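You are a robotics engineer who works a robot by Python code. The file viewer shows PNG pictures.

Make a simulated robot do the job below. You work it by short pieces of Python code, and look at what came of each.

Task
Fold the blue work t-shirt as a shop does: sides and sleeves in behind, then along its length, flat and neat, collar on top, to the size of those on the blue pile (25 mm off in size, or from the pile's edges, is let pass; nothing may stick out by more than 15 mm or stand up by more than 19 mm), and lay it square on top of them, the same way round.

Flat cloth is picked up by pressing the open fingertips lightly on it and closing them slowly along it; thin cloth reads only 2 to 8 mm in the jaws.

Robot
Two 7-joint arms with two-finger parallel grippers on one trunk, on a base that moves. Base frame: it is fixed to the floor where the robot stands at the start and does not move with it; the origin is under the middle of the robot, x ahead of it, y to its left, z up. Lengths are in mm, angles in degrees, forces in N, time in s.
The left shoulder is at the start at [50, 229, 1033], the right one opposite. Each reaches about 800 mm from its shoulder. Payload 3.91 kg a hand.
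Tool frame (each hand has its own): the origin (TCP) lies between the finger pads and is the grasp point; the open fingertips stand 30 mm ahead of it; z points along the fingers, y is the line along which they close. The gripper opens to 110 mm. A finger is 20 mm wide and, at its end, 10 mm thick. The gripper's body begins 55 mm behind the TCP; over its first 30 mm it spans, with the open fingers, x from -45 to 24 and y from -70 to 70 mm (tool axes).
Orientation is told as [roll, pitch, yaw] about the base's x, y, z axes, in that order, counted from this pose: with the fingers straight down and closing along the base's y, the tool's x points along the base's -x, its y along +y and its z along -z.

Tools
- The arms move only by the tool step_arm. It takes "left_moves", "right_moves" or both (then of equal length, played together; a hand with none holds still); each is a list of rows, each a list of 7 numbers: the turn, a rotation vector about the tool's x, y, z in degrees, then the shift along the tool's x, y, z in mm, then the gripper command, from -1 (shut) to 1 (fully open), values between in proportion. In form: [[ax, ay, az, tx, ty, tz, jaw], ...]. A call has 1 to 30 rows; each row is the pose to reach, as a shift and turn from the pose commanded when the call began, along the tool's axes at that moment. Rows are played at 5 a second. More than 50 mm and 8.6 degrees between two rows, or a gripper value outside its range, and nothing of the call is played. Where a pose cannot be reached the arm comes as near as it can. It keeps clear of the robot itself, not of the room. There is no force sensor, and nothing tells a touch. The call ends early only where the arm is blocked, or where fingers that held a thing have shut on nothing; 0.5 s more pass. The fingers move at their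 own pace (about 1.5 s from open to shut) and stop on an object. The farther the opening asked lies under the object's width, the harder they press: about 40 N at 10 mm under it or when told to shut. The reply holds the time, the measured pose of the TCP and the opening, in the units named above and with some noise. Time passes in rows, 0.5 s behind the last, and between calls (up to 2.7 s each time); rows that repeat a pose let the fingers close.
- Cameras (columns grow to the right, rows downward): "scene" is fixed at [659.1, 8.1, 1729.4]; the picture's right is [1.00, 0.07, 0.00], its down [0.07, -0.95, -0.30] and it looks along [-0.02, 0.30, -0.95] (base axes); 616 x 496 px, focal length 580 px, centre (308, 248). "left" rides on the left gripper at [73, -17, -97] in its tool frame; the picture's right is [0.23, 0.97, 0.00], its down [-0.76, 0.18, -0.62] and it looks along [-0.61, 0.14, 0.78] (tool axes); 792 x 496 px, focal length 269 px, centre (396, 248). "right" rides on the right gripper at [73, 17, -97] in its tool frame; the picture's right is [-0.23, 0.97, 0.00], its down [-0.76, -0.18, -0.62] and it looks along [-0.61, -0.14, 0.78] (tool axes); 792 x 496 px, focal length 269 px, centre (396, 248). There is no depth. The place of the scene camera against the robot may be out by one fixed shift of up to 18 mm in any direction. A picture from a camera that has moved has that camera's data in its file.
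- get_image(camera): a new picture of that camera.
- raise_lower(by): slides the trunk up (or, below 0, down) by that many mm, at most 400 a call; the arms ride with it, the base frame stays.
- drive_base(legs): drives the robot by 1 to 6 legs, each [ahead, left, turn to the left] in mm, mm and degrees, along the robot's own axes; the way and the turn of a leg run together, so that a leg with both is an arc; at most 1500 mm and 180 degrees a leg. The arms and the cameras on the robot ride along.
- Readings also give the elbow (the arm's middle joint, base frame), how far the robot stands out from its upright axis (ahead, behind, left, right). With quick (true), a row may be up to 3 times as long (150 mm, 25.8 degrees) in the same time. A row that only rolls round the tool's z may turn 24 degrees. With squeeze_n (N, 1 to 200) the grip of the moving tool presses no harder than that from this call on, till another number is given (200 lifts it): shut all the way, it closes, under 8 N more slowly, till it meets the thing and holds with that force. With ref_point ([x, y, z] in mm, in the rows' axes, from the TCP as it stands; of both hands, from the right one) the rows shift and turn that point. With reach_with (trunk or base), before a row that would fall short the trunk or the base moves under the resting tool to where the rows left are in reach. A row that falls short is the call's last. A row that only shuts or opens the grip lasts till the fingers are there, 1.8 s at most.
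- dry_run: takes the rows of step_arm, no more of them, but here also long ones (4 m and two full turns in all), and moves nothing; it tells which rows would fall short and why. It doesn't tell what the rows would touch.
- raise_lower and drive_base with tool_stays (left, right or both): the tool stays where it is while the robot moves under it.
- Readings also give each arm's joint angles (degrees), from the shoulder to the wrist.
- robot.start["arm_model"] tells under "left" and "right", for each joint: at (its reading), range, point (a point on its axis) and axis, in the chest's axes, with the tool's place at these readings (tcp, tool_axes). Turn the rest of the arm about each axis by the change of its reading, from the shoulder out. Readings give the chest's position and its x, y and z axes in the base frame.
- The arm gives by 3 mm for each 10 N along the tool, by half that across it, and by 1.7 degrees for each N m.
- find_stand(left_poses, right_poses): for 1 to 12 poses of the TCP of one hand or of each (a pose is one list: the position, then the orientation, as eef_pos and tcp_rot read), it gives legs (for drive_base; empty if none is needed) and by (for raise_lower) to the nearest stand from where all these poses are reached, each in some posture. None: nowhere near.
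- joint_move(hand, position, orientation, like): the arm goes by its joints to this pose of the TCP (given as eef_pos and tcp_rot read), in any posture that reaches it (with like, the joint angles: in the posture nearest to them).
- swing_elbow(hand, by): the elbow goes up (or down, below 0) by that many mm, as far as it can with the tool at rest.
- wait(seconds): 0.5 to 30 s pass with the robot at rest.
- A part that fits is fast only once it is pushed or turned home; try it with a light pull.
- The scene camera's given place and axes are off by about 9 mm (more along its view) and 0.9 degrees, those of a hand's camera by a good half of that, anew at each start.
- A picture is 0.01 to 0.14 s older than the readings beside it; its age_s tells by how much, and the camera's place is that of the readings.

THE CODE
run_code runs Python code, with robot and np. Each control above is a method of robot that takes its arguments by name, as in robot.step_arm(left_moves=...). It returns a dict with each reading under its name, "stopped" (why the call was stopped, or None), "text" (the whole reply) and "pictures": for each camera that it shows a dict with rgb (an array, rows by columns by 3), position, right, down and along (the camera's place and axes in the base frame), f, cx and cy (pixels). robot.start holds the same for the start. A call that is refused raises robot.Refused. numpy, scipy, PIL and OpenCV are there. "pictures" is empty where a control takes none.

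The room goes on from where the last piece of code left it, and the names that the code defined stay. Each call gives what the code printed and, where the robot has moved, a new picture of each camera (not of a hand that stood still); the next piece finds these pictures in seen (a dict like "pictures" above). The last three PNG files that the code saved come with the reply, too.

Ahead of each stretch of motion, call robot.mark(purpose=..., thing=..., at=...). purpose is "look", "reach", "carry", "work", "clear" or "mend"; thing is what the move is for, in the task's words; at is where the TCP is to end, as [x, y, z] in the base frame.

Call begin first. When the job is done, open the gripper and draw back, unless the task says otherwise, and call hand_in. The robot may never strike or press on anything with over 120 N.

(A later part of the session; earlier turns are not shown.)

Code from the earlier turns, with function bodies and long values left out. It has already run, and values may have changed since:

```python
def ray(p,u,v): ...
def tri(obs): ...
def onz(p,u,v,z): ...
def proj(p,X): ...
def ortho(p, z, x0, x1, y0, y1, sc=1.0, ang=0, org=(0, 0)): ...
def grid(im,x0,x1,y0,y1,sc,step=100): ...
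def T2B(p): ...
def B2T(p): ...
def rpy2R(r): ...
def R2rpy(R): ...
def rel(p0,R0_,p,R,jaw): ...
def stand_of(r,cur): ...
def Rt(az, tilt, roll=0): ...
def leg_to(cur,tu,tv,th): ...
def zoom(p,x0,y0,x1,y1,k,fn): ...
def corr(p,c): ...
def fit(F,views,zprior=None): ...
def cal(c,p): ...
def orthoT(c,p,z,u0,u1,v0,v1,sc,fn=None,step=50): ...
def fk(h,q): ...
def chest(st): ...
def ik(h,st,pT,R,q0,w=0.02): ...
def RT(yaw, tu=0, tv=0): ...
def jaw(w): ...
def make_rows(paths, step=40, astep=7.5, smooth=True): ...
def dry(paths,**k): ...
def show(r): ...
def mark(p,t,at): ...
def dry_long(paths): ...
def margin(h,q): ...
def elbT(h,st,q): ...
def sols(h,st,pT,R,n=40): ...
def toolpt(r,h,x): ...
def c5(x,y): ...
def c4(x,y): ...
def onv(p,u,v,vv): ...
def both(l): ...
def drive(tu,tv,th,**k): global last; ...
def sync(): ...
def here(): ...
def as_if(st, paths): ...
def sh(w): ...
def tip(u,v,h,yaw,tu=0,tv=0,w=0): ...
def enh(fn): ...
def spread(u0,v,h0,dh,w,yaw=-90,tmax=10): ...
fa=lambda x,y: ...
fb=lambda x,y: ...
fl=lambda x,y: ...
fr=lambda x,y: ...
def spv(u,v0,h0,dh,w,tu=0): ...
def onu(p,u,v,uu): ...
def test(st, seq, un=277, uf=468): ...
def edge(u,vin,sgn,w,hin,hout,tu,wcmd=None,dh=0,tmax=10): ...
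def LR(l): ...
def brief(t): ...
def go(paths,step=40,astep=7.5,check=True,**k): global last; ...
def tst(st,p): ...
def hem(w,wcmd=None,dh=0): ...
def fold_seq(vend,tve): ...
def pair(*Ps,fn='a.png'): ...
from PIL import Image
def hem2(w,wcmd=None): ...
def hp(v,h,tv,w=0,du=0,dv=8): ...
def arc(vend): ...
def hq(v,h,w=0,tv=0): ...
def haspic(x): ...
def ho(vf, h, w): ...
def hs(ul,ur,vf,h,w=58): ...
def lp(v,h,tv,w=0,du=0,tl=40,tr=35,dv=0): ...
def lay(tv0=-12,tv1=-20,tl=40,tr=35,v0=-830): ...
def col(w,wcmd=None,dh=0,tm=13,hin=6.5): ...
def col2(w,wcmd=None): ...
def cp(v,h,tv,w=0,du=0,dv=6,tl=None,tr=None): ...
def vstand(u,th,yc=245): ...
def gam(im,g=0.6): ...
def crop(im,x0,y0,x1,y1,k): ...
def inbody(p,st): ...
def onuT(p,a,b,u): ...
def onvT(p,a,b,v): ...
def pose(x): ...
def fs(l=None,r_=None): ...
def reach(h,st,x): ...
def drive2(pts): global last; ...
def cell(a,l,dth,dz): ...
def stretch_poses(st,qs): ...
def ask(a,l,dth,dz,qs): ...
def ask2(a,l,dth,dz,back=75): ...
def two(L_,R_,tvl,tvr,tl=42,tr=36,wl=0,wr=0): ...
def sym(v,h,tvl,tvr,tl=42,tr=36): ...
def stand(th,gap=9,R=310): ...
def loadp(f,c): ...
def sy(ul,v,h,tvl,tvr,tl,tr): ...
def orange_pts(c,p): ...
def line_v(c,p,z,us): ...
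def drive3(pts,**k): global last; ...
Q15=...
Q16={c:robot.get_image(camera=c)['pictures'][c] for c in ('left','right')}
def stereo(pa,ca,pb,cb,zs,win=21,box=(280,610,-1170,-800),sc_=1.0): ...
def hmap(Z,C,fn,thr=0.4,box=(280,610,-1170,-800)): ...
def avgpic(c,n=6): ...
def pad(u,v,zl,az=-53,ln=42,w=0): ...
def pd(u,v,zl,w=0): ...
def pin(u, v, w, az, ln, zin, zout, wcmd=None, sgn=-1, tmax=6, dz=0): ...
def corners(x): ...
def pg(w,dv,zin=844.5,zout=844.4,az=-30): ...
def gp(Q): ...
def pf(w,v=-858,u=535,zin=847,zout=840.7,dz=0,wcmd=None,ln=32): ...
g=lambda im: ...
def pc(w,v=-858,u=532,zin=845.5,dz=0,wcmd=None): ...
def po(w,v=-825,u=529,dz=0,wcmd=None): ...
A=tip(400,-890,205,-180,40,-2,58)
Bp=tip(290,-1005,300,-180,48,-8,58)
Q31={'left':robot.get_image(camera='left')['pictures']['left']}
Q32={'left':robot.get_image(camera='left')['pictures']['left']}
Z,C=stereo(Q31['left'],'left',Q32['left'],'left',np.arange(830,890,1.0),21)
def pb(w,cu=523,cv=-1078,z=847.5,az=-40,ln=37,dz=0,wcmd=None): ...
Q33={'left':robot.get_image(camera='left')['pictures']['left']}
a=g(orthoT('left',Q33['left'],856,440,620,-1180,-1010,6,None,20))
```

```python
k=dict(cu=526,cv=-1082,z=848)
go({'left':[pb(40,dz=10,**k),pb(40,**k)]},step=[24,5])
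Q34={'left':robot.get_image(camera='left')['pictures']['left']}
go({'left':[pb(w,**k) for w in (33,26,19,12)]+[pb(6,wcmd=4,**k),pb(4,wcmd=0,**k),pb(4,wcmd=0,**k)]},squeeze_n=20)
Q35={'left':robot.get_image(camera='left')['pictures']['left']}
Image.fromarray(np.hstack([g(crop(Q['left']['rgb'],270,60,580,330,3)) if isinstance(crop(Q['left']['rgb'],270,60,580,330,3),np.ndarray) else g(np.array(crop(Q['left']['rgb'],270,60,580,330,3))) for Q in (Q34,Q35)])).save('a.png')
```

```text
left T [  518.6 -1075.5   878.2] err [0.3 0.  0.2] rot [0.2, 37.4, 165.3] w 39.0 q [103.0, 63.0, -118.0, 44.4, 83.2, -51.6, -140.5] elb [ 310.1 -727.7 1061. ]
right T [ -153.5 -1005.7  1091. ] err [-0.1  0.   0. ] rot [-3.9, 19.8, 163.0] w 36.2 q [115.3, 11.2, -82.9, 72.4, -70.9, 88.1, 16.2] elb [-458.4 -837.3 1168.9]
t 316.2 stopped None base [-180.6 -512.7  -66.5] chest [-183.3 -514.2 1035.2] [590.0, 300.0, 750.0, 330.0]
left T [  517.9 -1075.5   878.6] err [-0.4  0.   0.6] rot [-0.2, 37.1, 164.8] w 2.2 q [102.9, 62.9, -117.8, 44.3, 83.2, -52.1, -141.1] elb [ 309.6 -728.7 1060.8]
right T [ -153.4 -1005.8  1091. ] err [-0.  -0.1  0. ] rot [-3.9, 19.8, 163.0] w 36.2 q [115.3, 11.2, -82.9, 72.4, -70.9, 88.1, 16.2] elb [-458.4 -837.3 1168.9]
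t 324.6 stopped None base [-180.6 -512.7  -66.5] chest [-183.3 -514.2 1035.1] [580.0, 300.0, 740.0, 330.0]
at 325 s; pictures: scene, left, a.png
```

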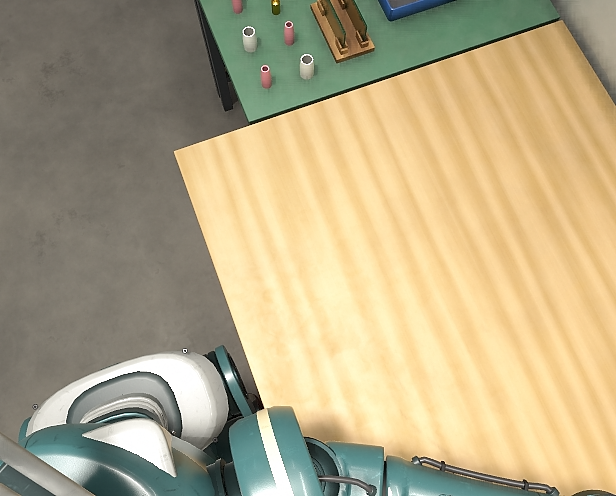

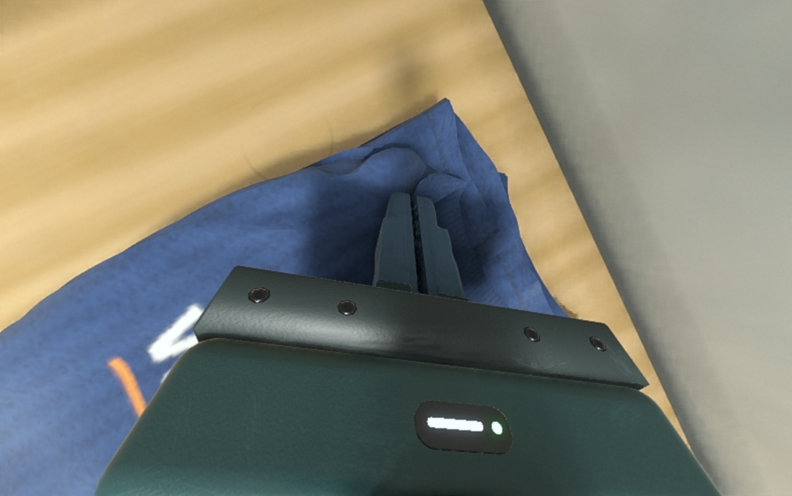

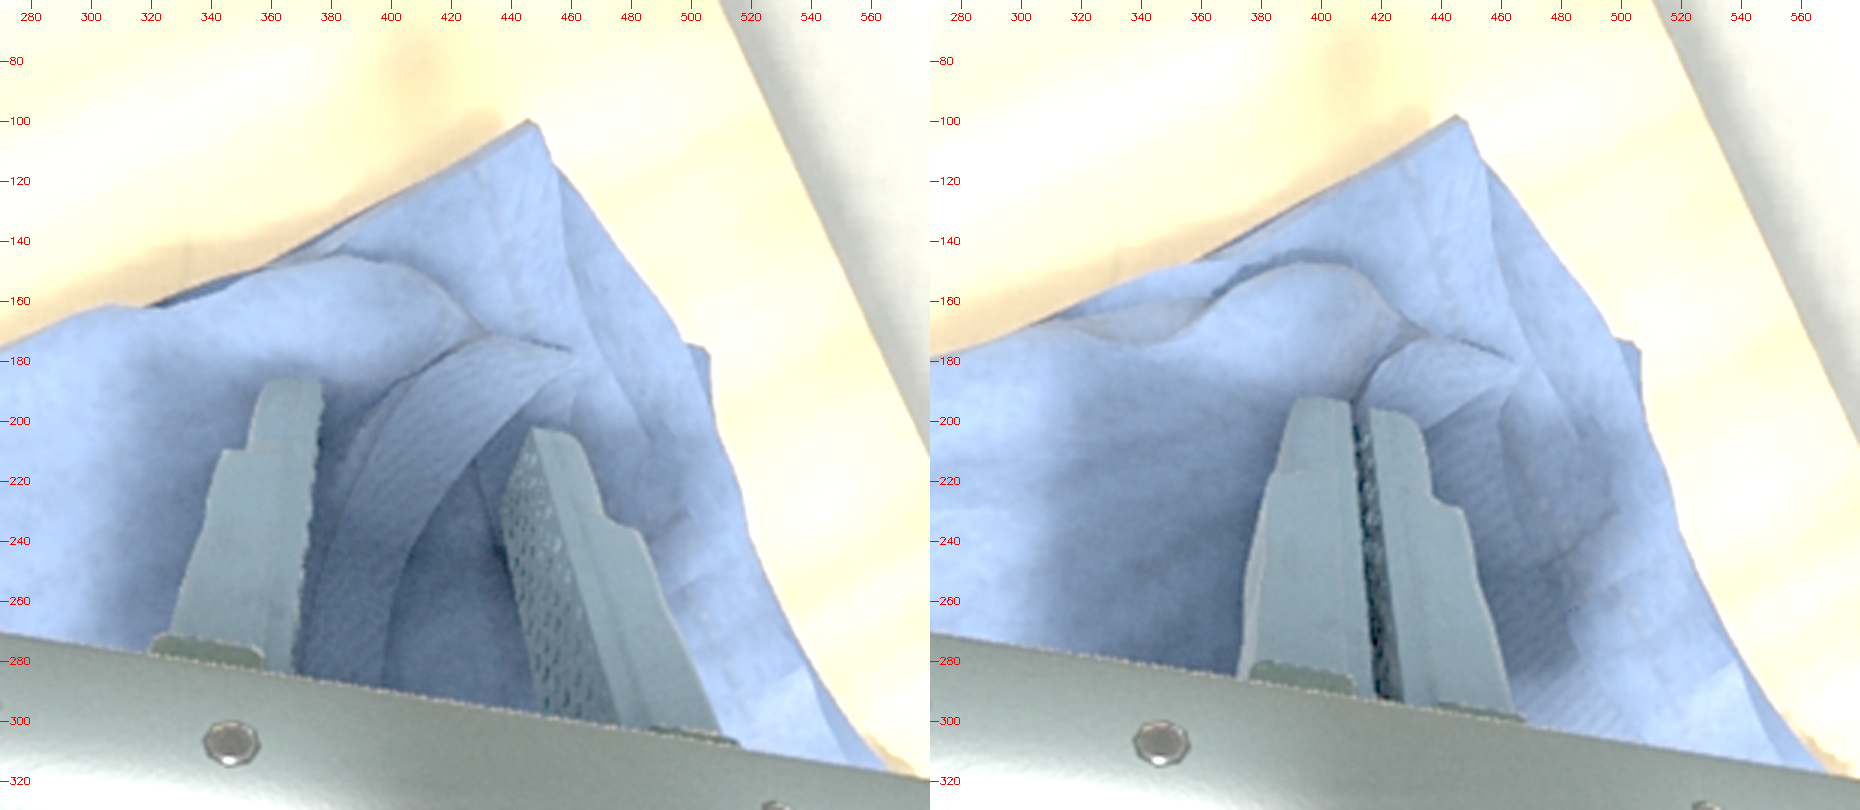

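```python
mark('mend','collar of the blue work t-shirt',pb(4,cu=512,cv=-1104,z=848,dz=15)[0])
go({'left':[pb(4,cu=525,cv=-1084,z=848,dz=12,wcmd=0),pb(4,cu=512,cv=-1104,z=848,dz=15,wcmd=0)]},step=7)
Q36={'left':robot.get_image(camera='left')['pictures']['left']}
Image.fromarray(g(Q36['left']['rgb'])).resize((1584,992),Image.LANCZOS).save('a.png')
ims=[g(orthoT('left',Q['left'],856,400,620,-1180,-780,2.4,None,20)) for Q in (Q33,Q35,Q36)]
Image.fromarray(np.hstack(ims)).save('b.png')
```

```text
left T [  504.1 -1097.3   893.3] err [-0.2  0.3  0.3] rot [-0.2, 37.1, 164.8] w 2.2 q [102.2, 58.2, -116.0, 39.3, 84.2, -54.2, -142.2] elb [ 295.4 -749.6 1064. ]
right T [ -153.4 -1005.7  1091.1] err [0.  0.  0.1] rot [-3.9, 19.8, 163.0] w 36.2 q [115.3, 11.1, -82.9, 72.4, -70.9, 88.1, 16.2] elb [-458.4 -837.3 1168.9]
t 326.2 stopped None base [-180.6 -512.7  -66.5] chest [-183.2 -514.1 1035.1] [610.0, 300.0, 720.0, 330.0]
at 327 s; pictures: scene, left, a.png, b.png
```

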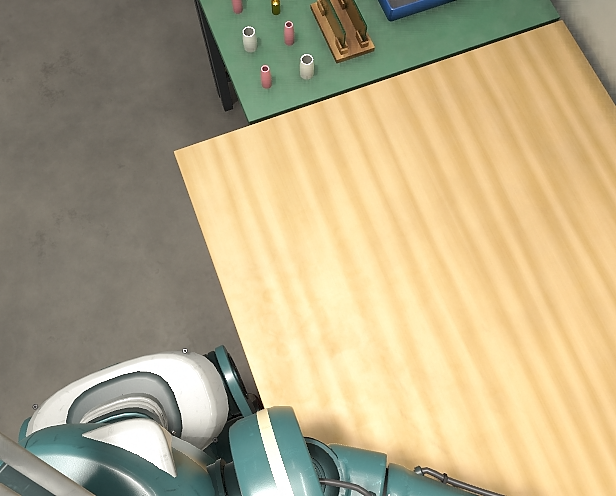

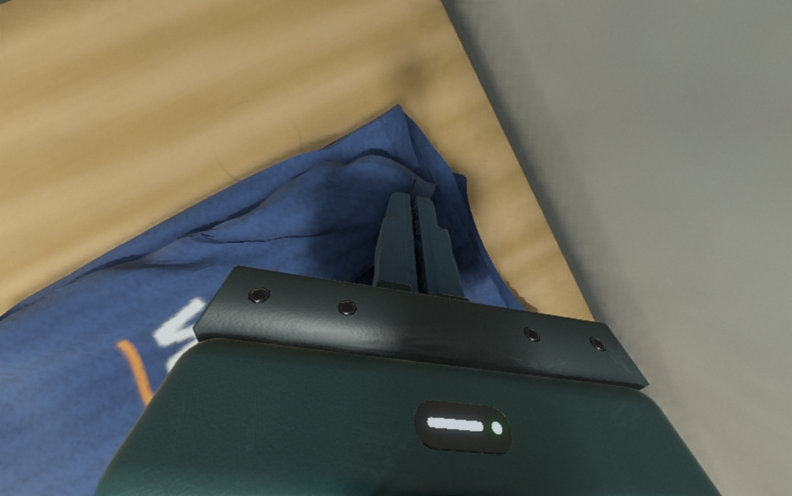

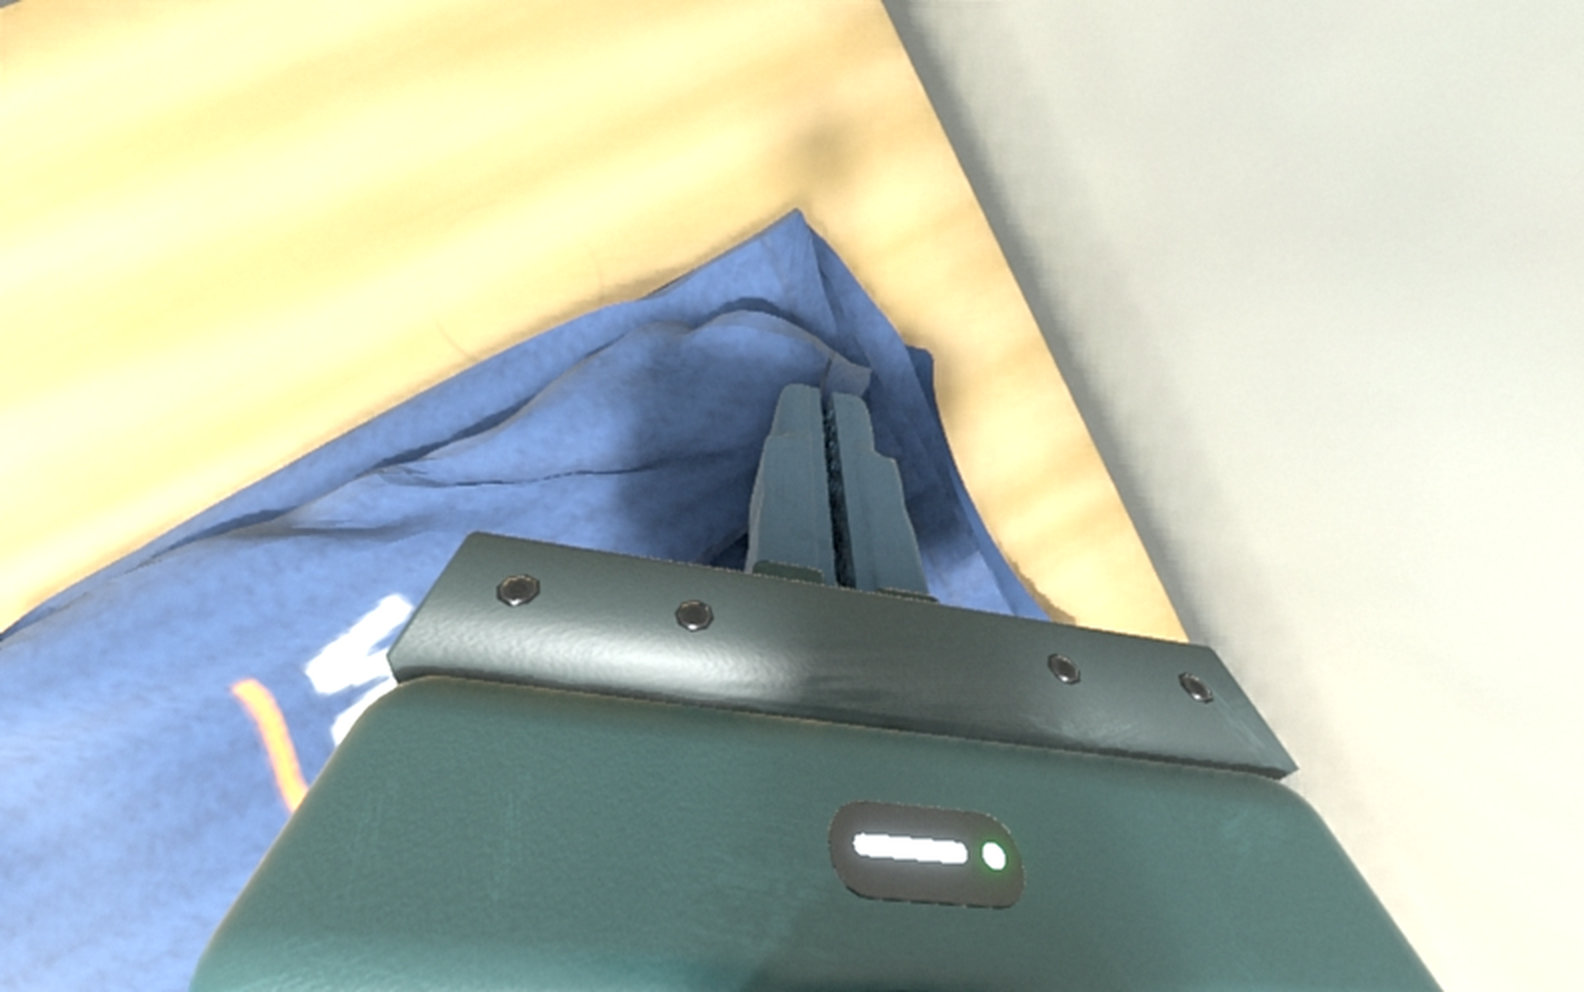

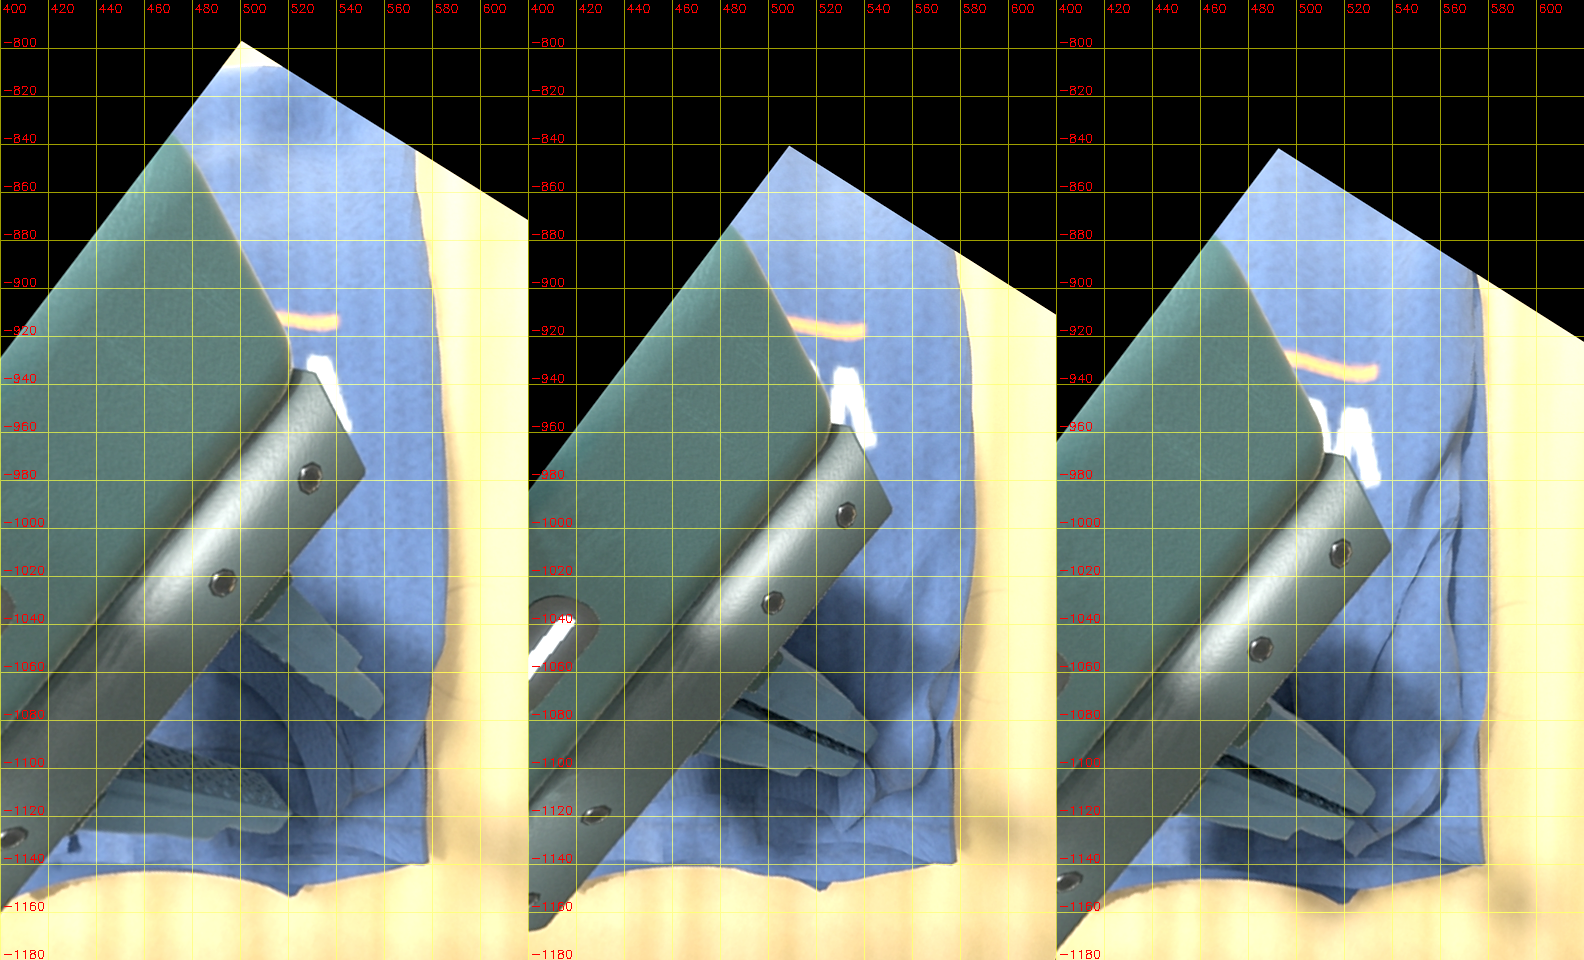

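```python
k=dict(cu=513,cv=-1110,z=848)
go({'left':[pb(4,dz=13,wcmd=0,**k),pb(4,dz=5,wcmd=0,**k),pb(4,dz=6,wcmd=26,**k),pb(4,dz=8,wcmd=30,**k)]},step=7)
Q37={'left':robot.get_image(camera='left')['pictures']['left']}
A2=tip(455,-1080,190,-180,40,-18,50)
mark('clear','blue work t-shirt',A2[0])
go({'left':[pb(4,dz=45,wcmd=36,**k),A2]},step=[20,45])
Q38={'left':robot.get_image(camera='left')['pictures']['left']}
Image.fromarray(g(Q37['left']['rgb'])).resize((1584,992),Image.LANCZOS).save('a.png')
Image.fromarray(Q38['left']['rgb']).resize((1584,992),Image.LANCZOS).save('c.png')
Image.fromarray(g(orthoT('left',Q38['left'],856,280,620,-1180,-780,2.6,None,20))).save('b.png')
```

```text
left T [  505.2 -1104.2   885.8] err [-0.1 -0.7 -0.2] rot [-0.3, 37.1, 164.8] w 30.0 q [99.6, 56.1, -114.8, 35.3, 85.7, -53.1, -143.9] elb [ 288.6 -759.7 1057.9]
right T [ -153.5 -1005.9  1090.9] err [-0.1 -0.2 -0.1] rot [-3.9, 19.8, 163.0] w 36.2 q [115.3, 11.2, -82.9, 72.4, -70.9, 88.1, 16.2] elb [-458.4 -837.3 1168.9]
t 328.4 stopped None base [-180.6 -512.7  -66.5] chest [-183.2 -514.3 1035.1] [610.0, 300.0, 730.0, 330.0]
left T [  436.1 -1071.6  1015.1] err [ 0.  -0.1  0.3] rot [22.0, 39.3, -147.1] w 50.0 q [122.7, 61.0, -120.2, 65.0, 63.3, -78.4, -86.2] elb [ 304.8 -717.6 1117.1]
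right T [ -153.3 -1005.8  1091. ] err [ 0.  -0.1  0. ] rot [-3.9, 19.8, 163.0] w 36.2 q [115.3, 11.2, -83.0, 72.5, -71.0, 88.0, 16.3] elb [-459.5 -836.9 1170. ]
t 330.5 stopped None base [-180.6 -512.7  -66.5] chest [-183.1 -514.5 1035.8] [590.0, 300.0, 660.0, 330.0]
at 330 s; pictures: scene, left, a.png, c.png, b.png
```

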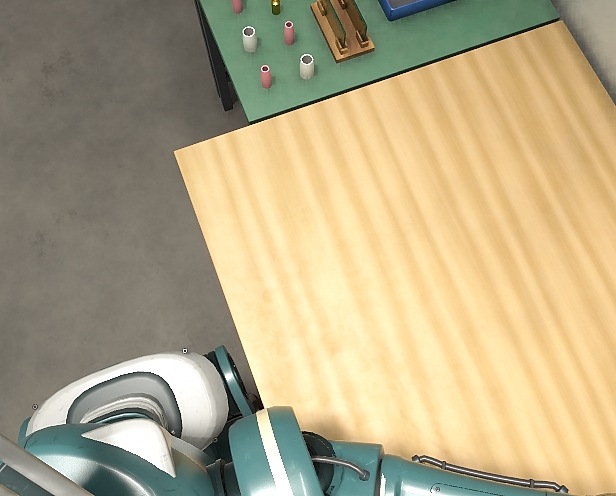

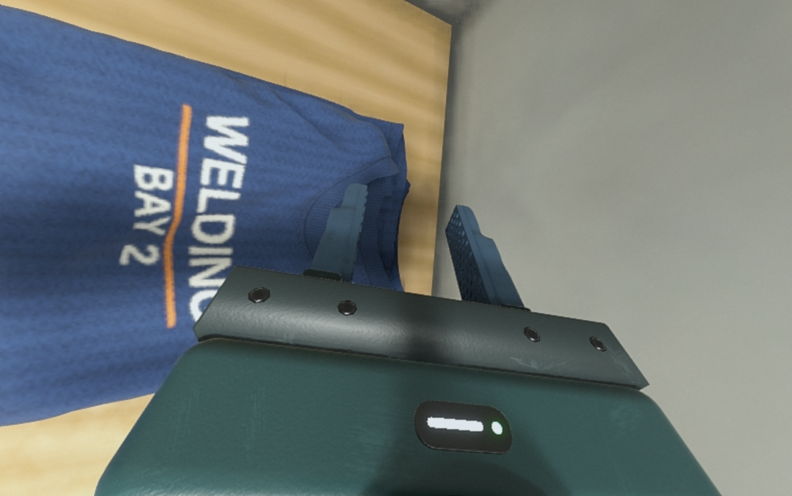

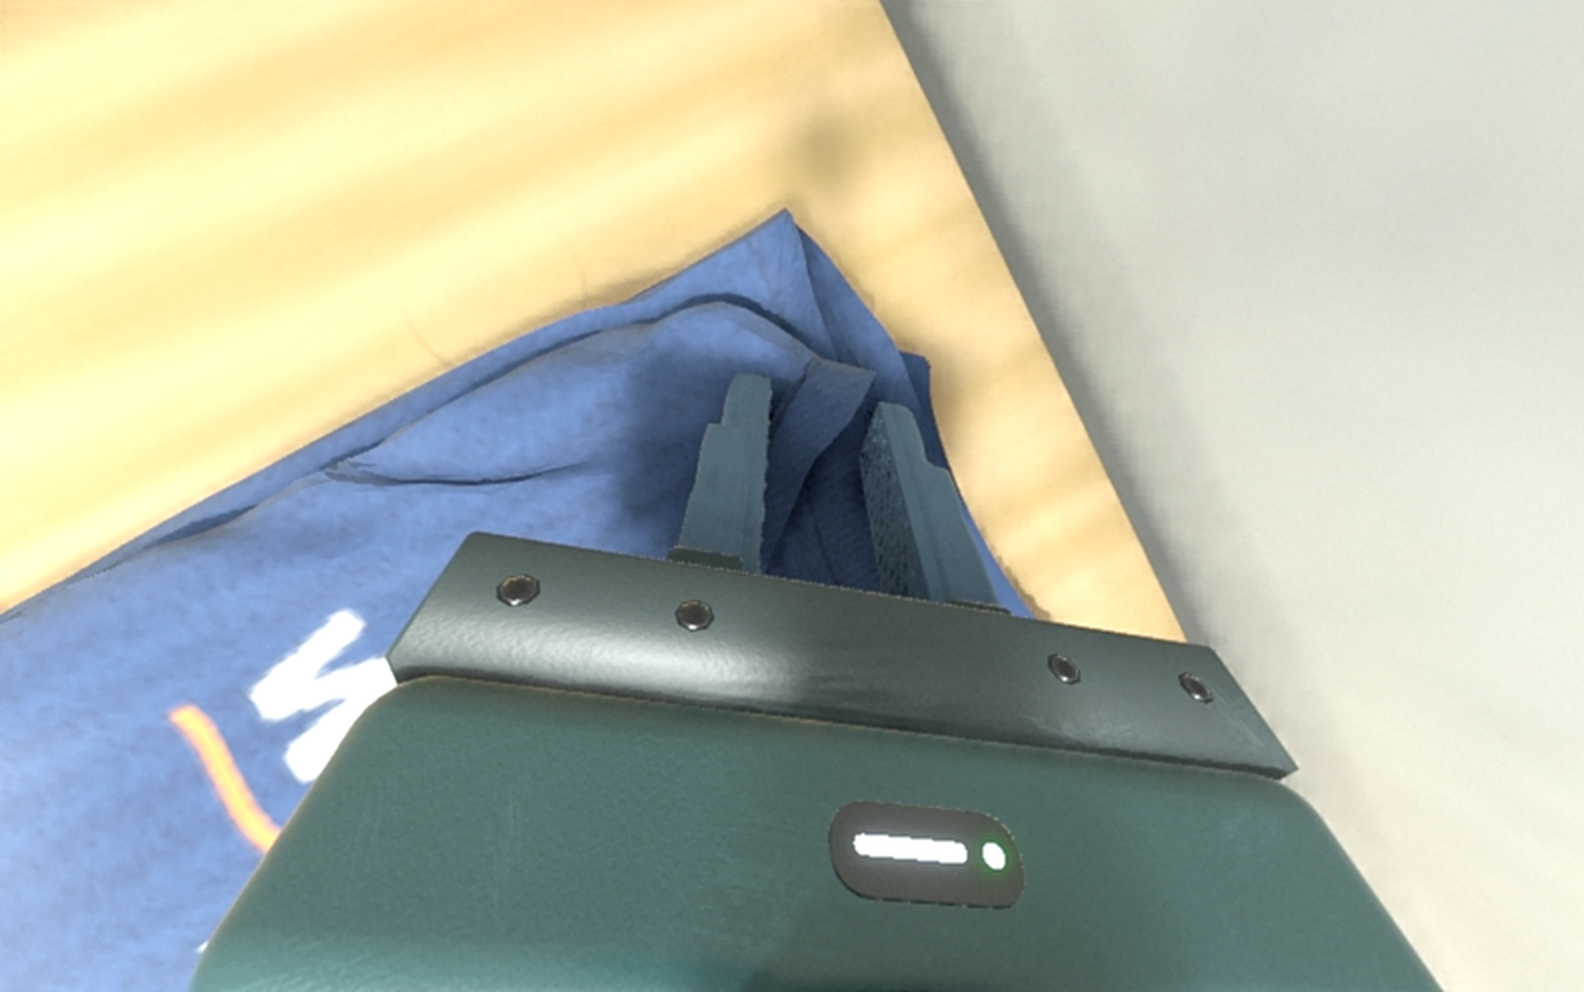

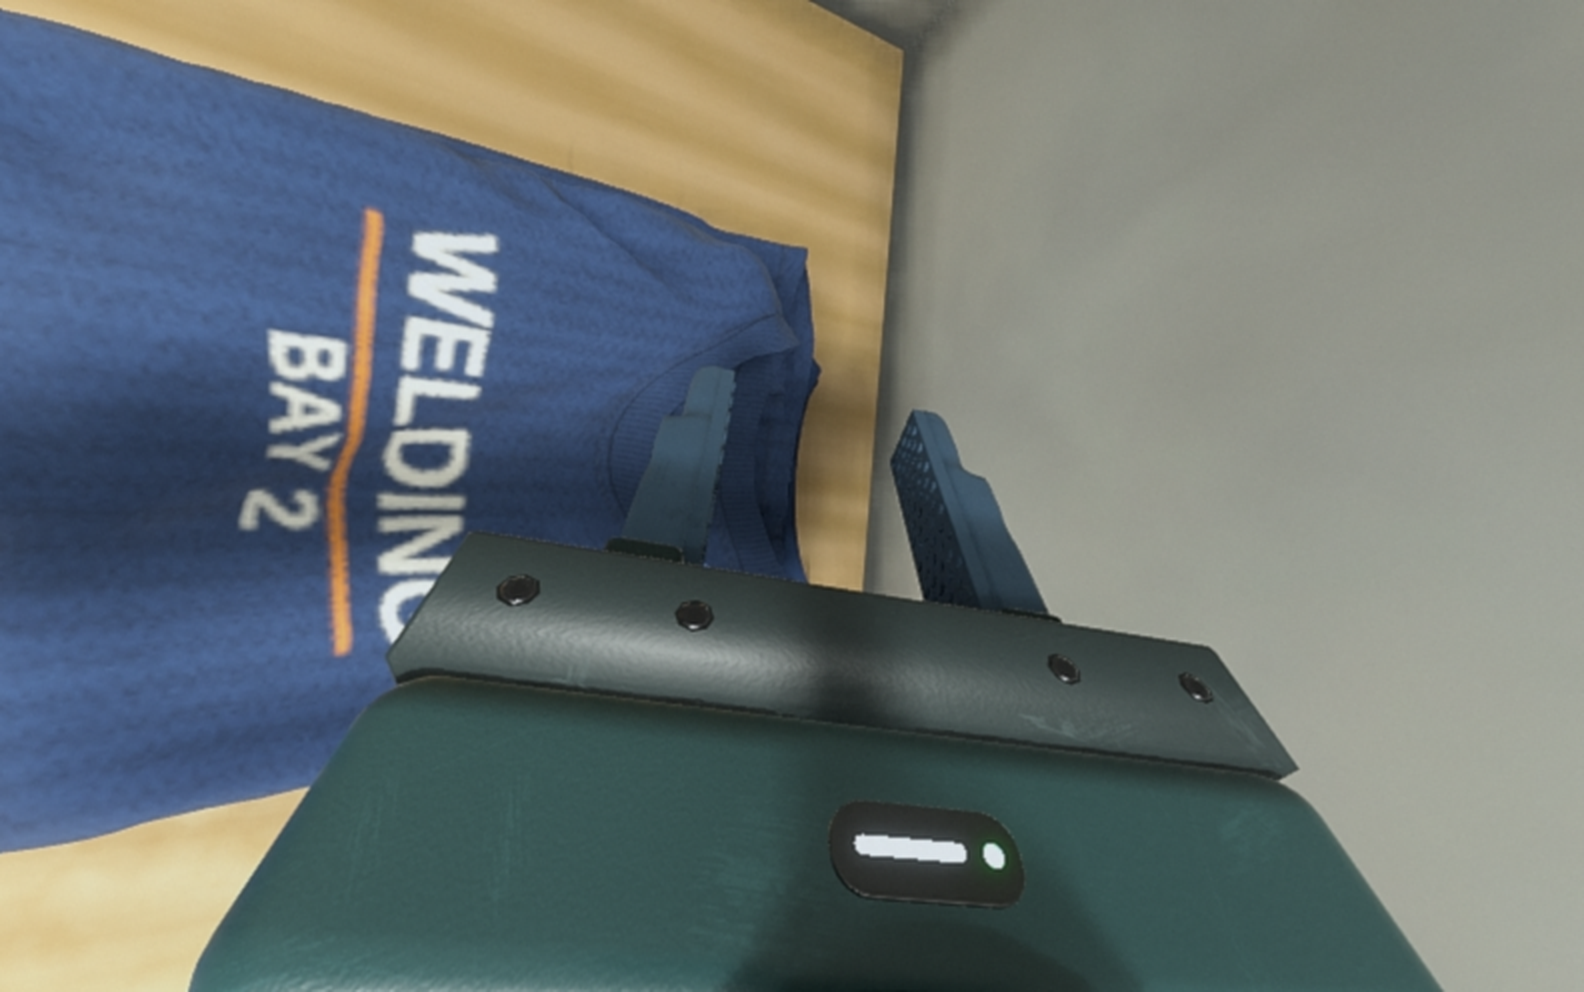

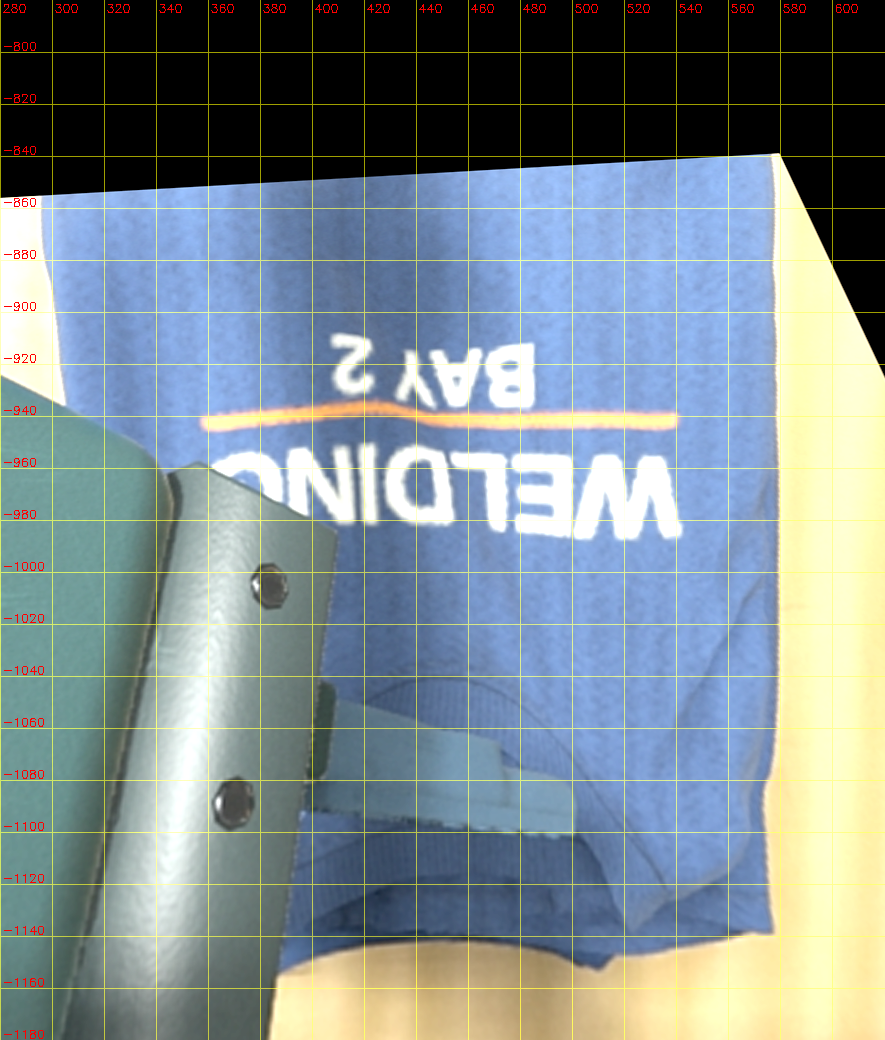

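```python
go({'left':[Bp]},step=48)
Q39={'left':robot.get_image(camera='left')['pictures']['left']}
Image.fromarray(Q39['left']['rgb']).resize((1584,992),Image.LANCZOS).save('a.png')
Image.fromarray(g(orthoT('left',Q39['left'],852,250,640,-1200,-770,2.5,None,50))).save('b.png')
Z,C=stereo(Q38['left'],'left',Q39['left'],'left',np.arange(830,890,1.0),21);hmap(Z,C,'c.png')
for v in range(-860,-1140,-20): print(v,[ (int(Z[-800-v,u-280]) if C[-800-v,u-280]>0.5 else 0) for u in range(320,570,20)])
```

```text
left T [  267.7 -1001.1  1123.1] err [-0.1  0.2  0.1] rot [10.9, 48.0, -150.1] w 59.2 q [137.6, 50.7, -119.5, 87.5, 68.5, -114.4, -73.0] elb [ 270.8 -721.7 1184. ]
right T [ -153.4 -1005.8  1091. ] err [-0.  -0.1  0. ] rot [-3.9, 19.8, 163.0] w 36.2 q [115.3, 11.1, -82.9, 72.4, -70.9, 88.1, 16.2] elb [-458.5 -837.3 1169.1]
t 332.1 stopped None base [-180.6 -512.7  -66.5] chest [-183.2 -514.3 1035.3] [560.0, 300.0, 530.0, 330.0]
-860 [0, 0, 0, 0, 0, 0, 0, 838, 0, 842, 842, 837, 0]
-880 [0, 0, 870, 845, 846, 860, 860, 868, 872, 872, 868, 867, 869]
-900 [0, 864, 864, 869, 870, 865, 854, 855, 853, 873, 870, 870, 869]
-920 [882, 882, 858, 834, 870, 868, 856, 855, 862, 873, 871, 871, 870]
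-940 [0, 0, 853, 853, 859, 867, 858, 854, 858, 866, 866, 867, 869]
-960 [0, 0, 852, 857, 860, 865, 865, 858, 853, 866, 868, 868, 866]
-980 [0, 0, 0, 836, 859, 861, 866, 860, 854, 864, 866, 867, 864]
-1000 [0, 0, 0, 0, 0, 854, 860, 877, 877, 860, 862, 865, 0]
-1020 [0, 0, 886, 0, 0, 852, 850, 859, 878, 856, 859, 870, 0]
-1040 [0, 0, 0, 0, 0, 0, 847, 846, 856, 854, 856, 871, 865]
-1060 [0, 0, 0, 0, 838, 0, 0, 846, 851, 853, 853, 867, 860]
-1080 [0, 0, 0, 0, 0, 0, 0, 0, 0, 0, 852, 854, 0]
-1100 [0, 0, 0, 0, 0, 0, 849, 0, 0, 0, 854, 853, 855]
-1120 [0, 830, 0, 0, 879, 878, 878, 869, 844, 852, 855, 858, 857]
at 332 s; pictures: scene, left, a.png, b.png, c.png
```

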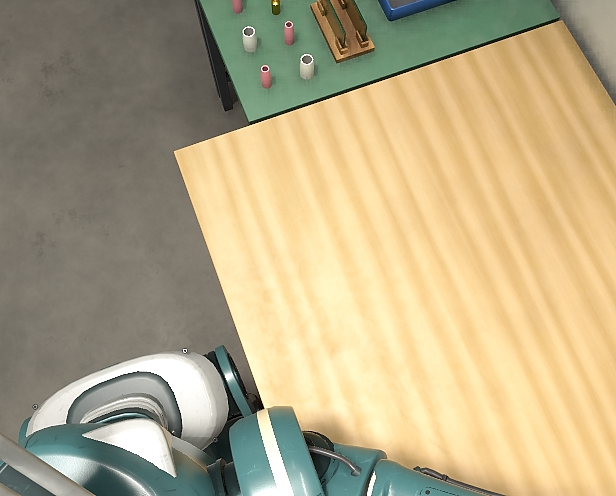

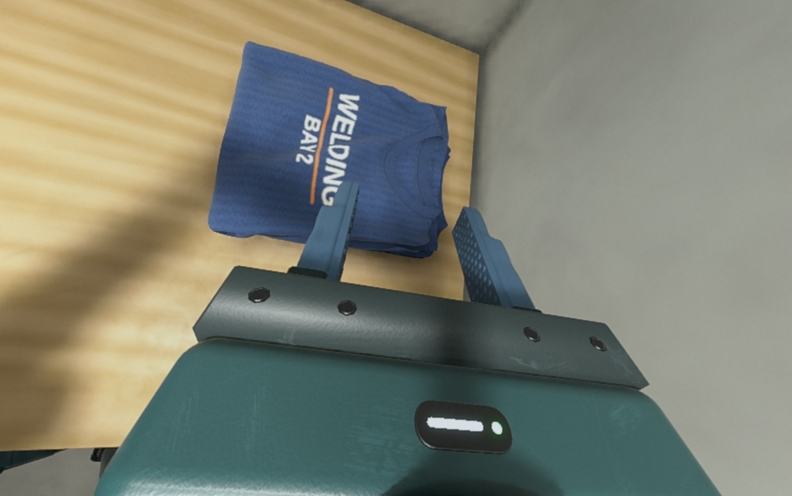

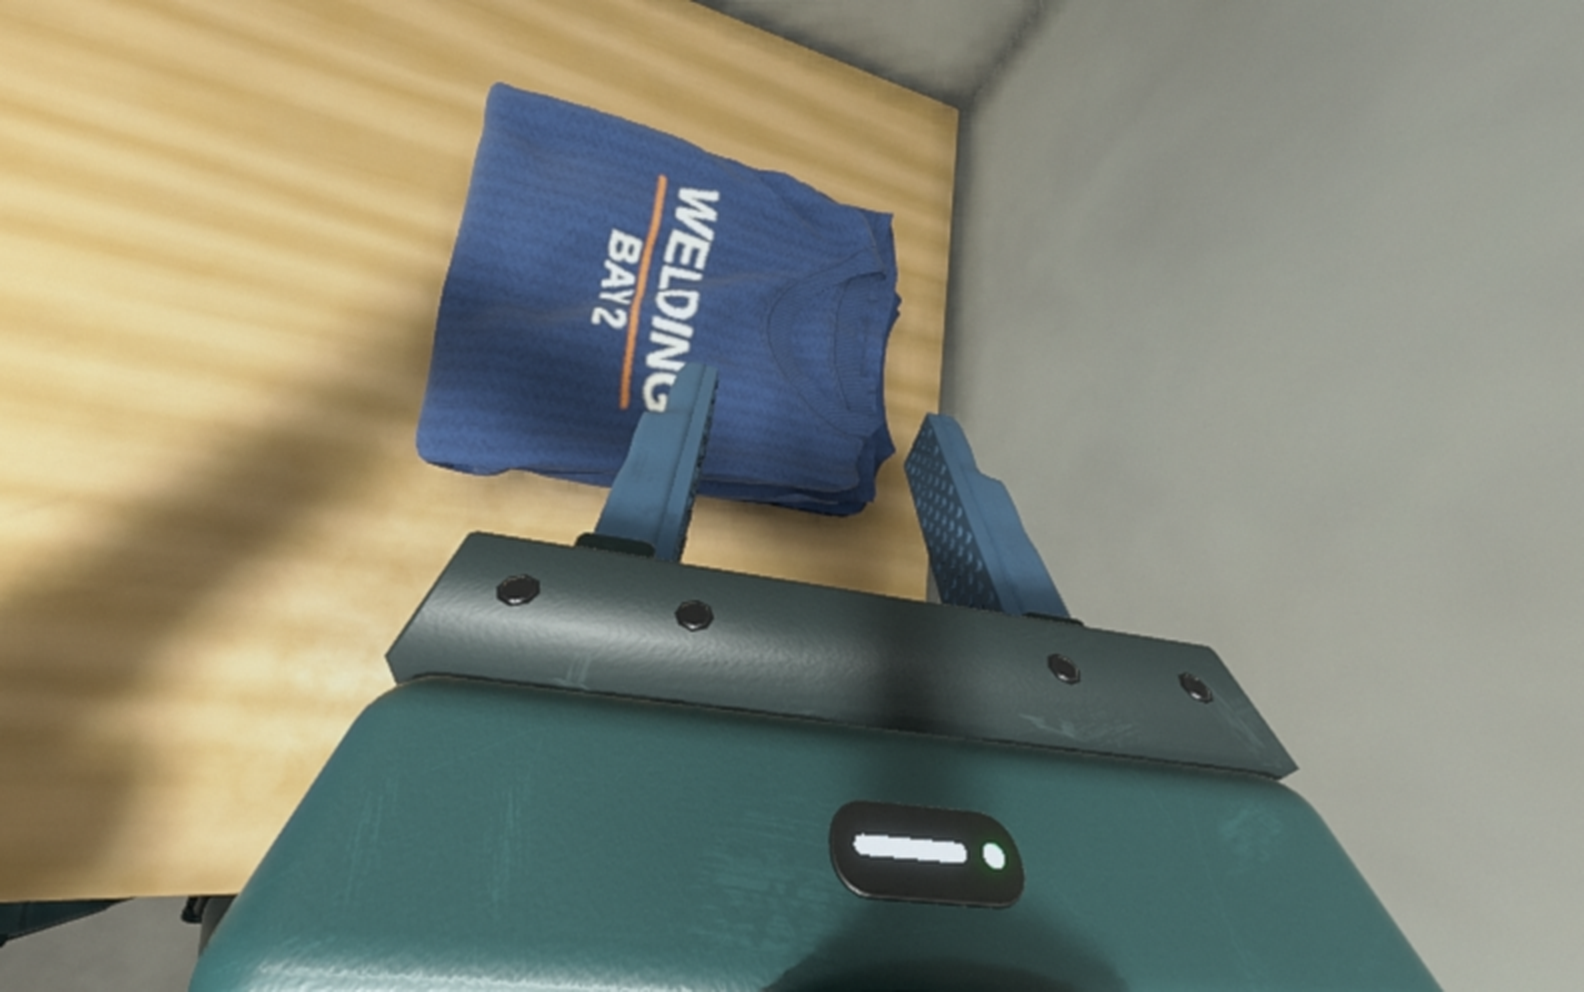

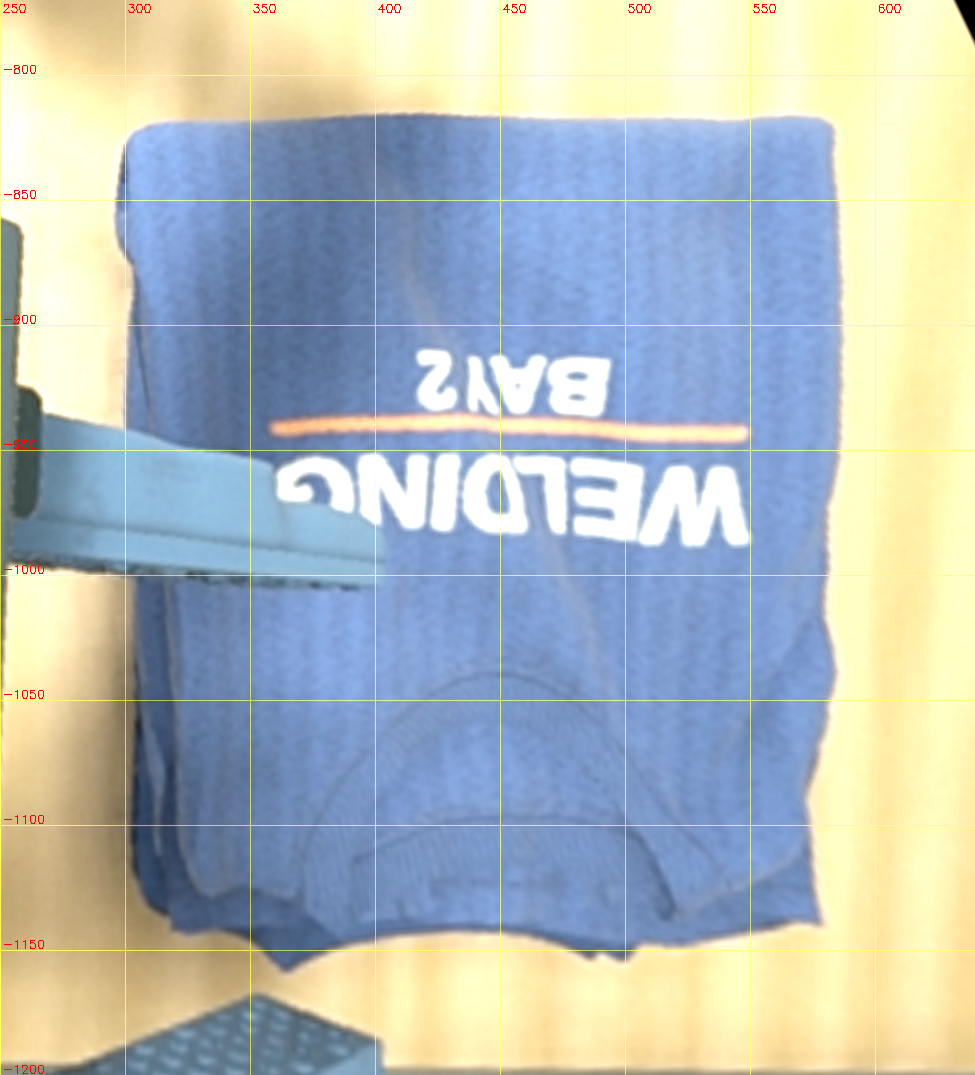

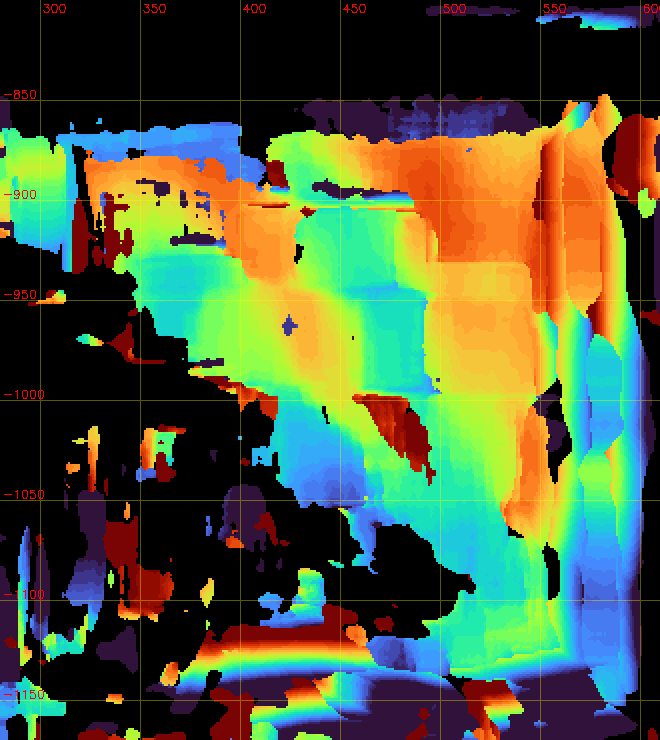

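```python
def st(u,v,z,az=0,ln=45,w=14): return pad(u,v,z,az,ln,w)
for ln in (35,45,52):
  for az in (0,-15):
    print(ln,az,tst(None,{'left':[A,st(560,-838,895,az,ln),st(560,-838,847,az,ln),st(440,-838,847,az,ln),st(318,-838,847,az,ln),st(318,-838,900,az,ln)]}))
print(corners(st(560,-838,847)))
# table-plane bias of the earlier stereo pairs
for a,b in ((Q31,Q32),(Q15,Q16),(Q38,Q39)):
    Zt,Ct=stereo(a['left'],'left',b['left'],'left',np.arange(780,830,1.0),61,box=(620,760,-1150,-850))
    print(np.median(Zt[Ct>0.3]) if (Ct>0.3).any() else None,(Ct>0.3).mean())
```

```text
35 0 left: row 6 (row 6: joint 6 at its end; short by 6.0 mm and 0.0 degrees
35 -15 every row is in reach
45 0 left: row 6 (row 6: joint 3, 6 at its end; short by 35.0 mm and 0.0 degrees
45 -15 every row is in reach
52 0 left: row 6 (row 6: joint 3, 6 at its end; short by 46.0 mm and 0.0 degrees
52 -15 every row is in reach
[[560.0, -845.0, 847.0], [560.0, -831.0, 847.0], [475.0, -908.0, 882.0], [475.0, -768.0, 882.0]]
823.0 0.8657619047619047
790.0 0.338
799.0 0.36828571428571427
at 332 s; pictures: scene
```

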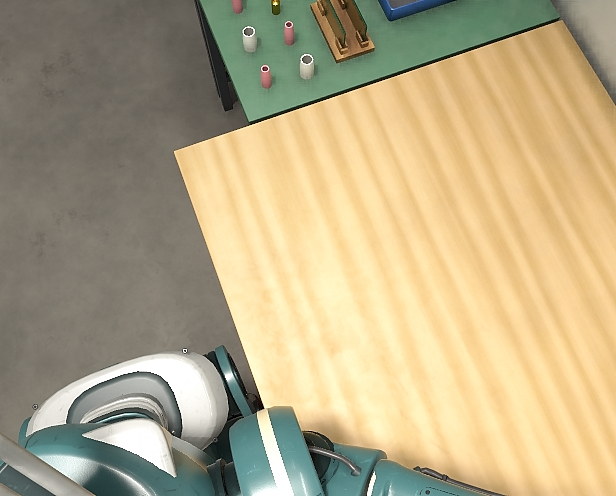

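```python
A3=tip(325,-880,235,-180,46,-8,40)
print(tst(None,{'left':[A3,st(558,-838,895,-12,40)]}))
mark('reach','fold of the blue work t-shirt',st(558,-838,847,-12,40)[0])
go({'left':[A3]},step=48)
Q40={'left':robot.get_image(camera='left')['pictures']['left']}
Image.fromarray(Q40['left']['rgb']).resize((1584,992),Image.LANCZOS).save('a.png')
Z,C=stereo(Q40['left'],'left',Q39['left'],'left',np.arange(830,890,1.0),21);hmap(Z,C,'c.png');ZA,CA=Z,C
for v in range(-840,-1140,-20): print(v,[ (int(Z[-800-v,u-280]) if C[-800-v,u-280]>0.5 else 0) for u in range(320,570,20)])
```

```text
left: row 1, 2 (row 1: joint 3, 6 at its end; short by 10.0 mm and 0.0 degrees
Traceback (most recent call last):
  File "code176", line 4, in <module>
    go({'left':[A3]},step=48)
    ~~^^^^^^^^^^^^^^^^^^^^^^^
  File "code63", line 10, in go
    if 'every row' not in t: raise RuntimeError(t)
                             ^^^^^^^^^^^^^^^^^^^^^
RuntimeError: left hand would fall short: row 4 (row 4: joint 3, 6 at its end (1 is at the shoulder); short by 10.0 mm and 0.0 degrees; another posture of the arm reaches the last pose; with reach_with the robot looks for a place from which the rows are in reach)
at 332 s; pictures: scene
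```

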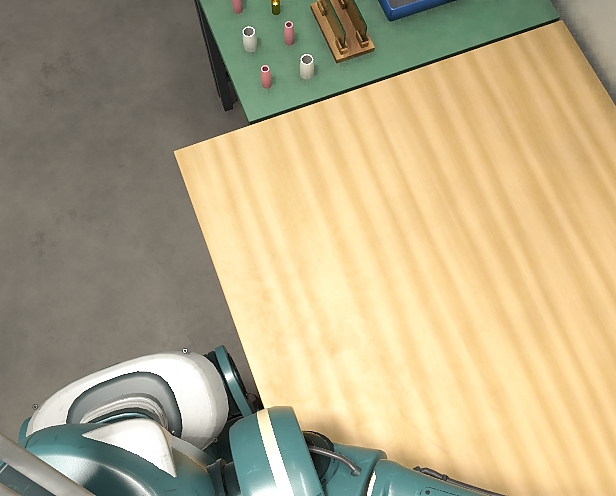

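```python
A3=tip(338,-895,235,-190,43,-12,40)
t=tst(None,{'left':[A3,st(558,-838,895,-12,40)]});print(t)
if 'every' in t:
    go({'left':[A3]},step=48)
    Q40={'left':robot.get_image(camera='left')['pictures']['left']}
    Image.fromarray(Q40['left']['rgb']).resize((1584,992),Image.LANCZOS).save('a.png')
    Z,C=stereo(Q40['left'],'left',Q39['left'],'left',np.arange(830,890,1.0),21);hmap(Z,C,'c.png');ZA,CA=Z,C
    for v in range(-840,-1140,-20): print(v,[ (int(Z[-800-v,u-280]) if C[-800-v,u-280]>0.5 else 0) for u in range(320,570,20)])
```

```text
every row is in reach
left T [ 317.6 -889.8 1058.9] err [-0.1 -0.5 -0.6] rot [5.9, 44.5, -162.8] w 40.0 q [164.6, 77.7, -140.4, 116.5, 65.0, -114.8, -80.9] elb [ 344.6 -609.1 1107.9]
right T [ -153.5 -1005.9  1091.1] err [-0.1 -0.2  0.1] rot [-3.9, 19.8, 163.0] w 36.2 q [115.2, 11.2, -83.0, 72.6, -71.0, 88.0, 16.3] elb [-459.2 -837.1 1170.1]
t 333.2 stopped None base [-180.6 -512.7  -66.5] chest [-183.5 -514.4 1036.2] [560.0, 300.0, 600.0, 340.0]
-840 [0, 879, 883, 882, 830, 0, 0, 0, 0, 0, 0, 886, 862]
-860 [0, 0, 0, 0, 887, 889, 0, 0, 0, 0, 0, 887, 863]
-880 [0, 0, 0, 0, 0, 888, 0, 0, 0, 0, 0, 888, 864]
-900 [0, 0, 0, 0, 878, 871, 863, 871, 0, 0, 0, 889, 864]
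-920 [0, 882, 0, 0, 855, 0, 869, 0, 889, 0, 0, 889, 865]
-940 [0, 0, 857, 860, 869, 873, 0, 861, 864, 874, 871, 888, 864]
-960 [0, 887, 855, 870, 0, 0, 0, 889, 862, 0, 889, 873, 861]
-980 [0, 0, 0, 0, 0, 0, 0, 0, 861, 0, 0, 877, 889]
-1000 [0, 0, 0, 0, 0, 0, 0, 889, 848, 862, 864, 864, 889]
-1020 [0, 0, 882, 876, 0, 0, 0, 0, 0, 0, 0, 883, 857]
-1040 [0, 0, 889, 0, 0, 0, 0, 0, 0, 0, 0, 0, 860]
-1060 [879, 886, 882, 0, 0, 842, 871, 0, 0, 0, 0, 0, 889]
-1080 [880, 883, 0, 0, 0, 0, 0, 0, 0, 0, 0, 875, 882]
-1100 [873, 0, 0, 0, 0, 0, 847, 0, 0, 869, 870, 889, 884]
-1120 [0, 0, 0, 0, 0, 0, 0, 0, 0, 0, 0, 0, 887]
at 333 s; pictures: scene, left, a.png, c.png
```

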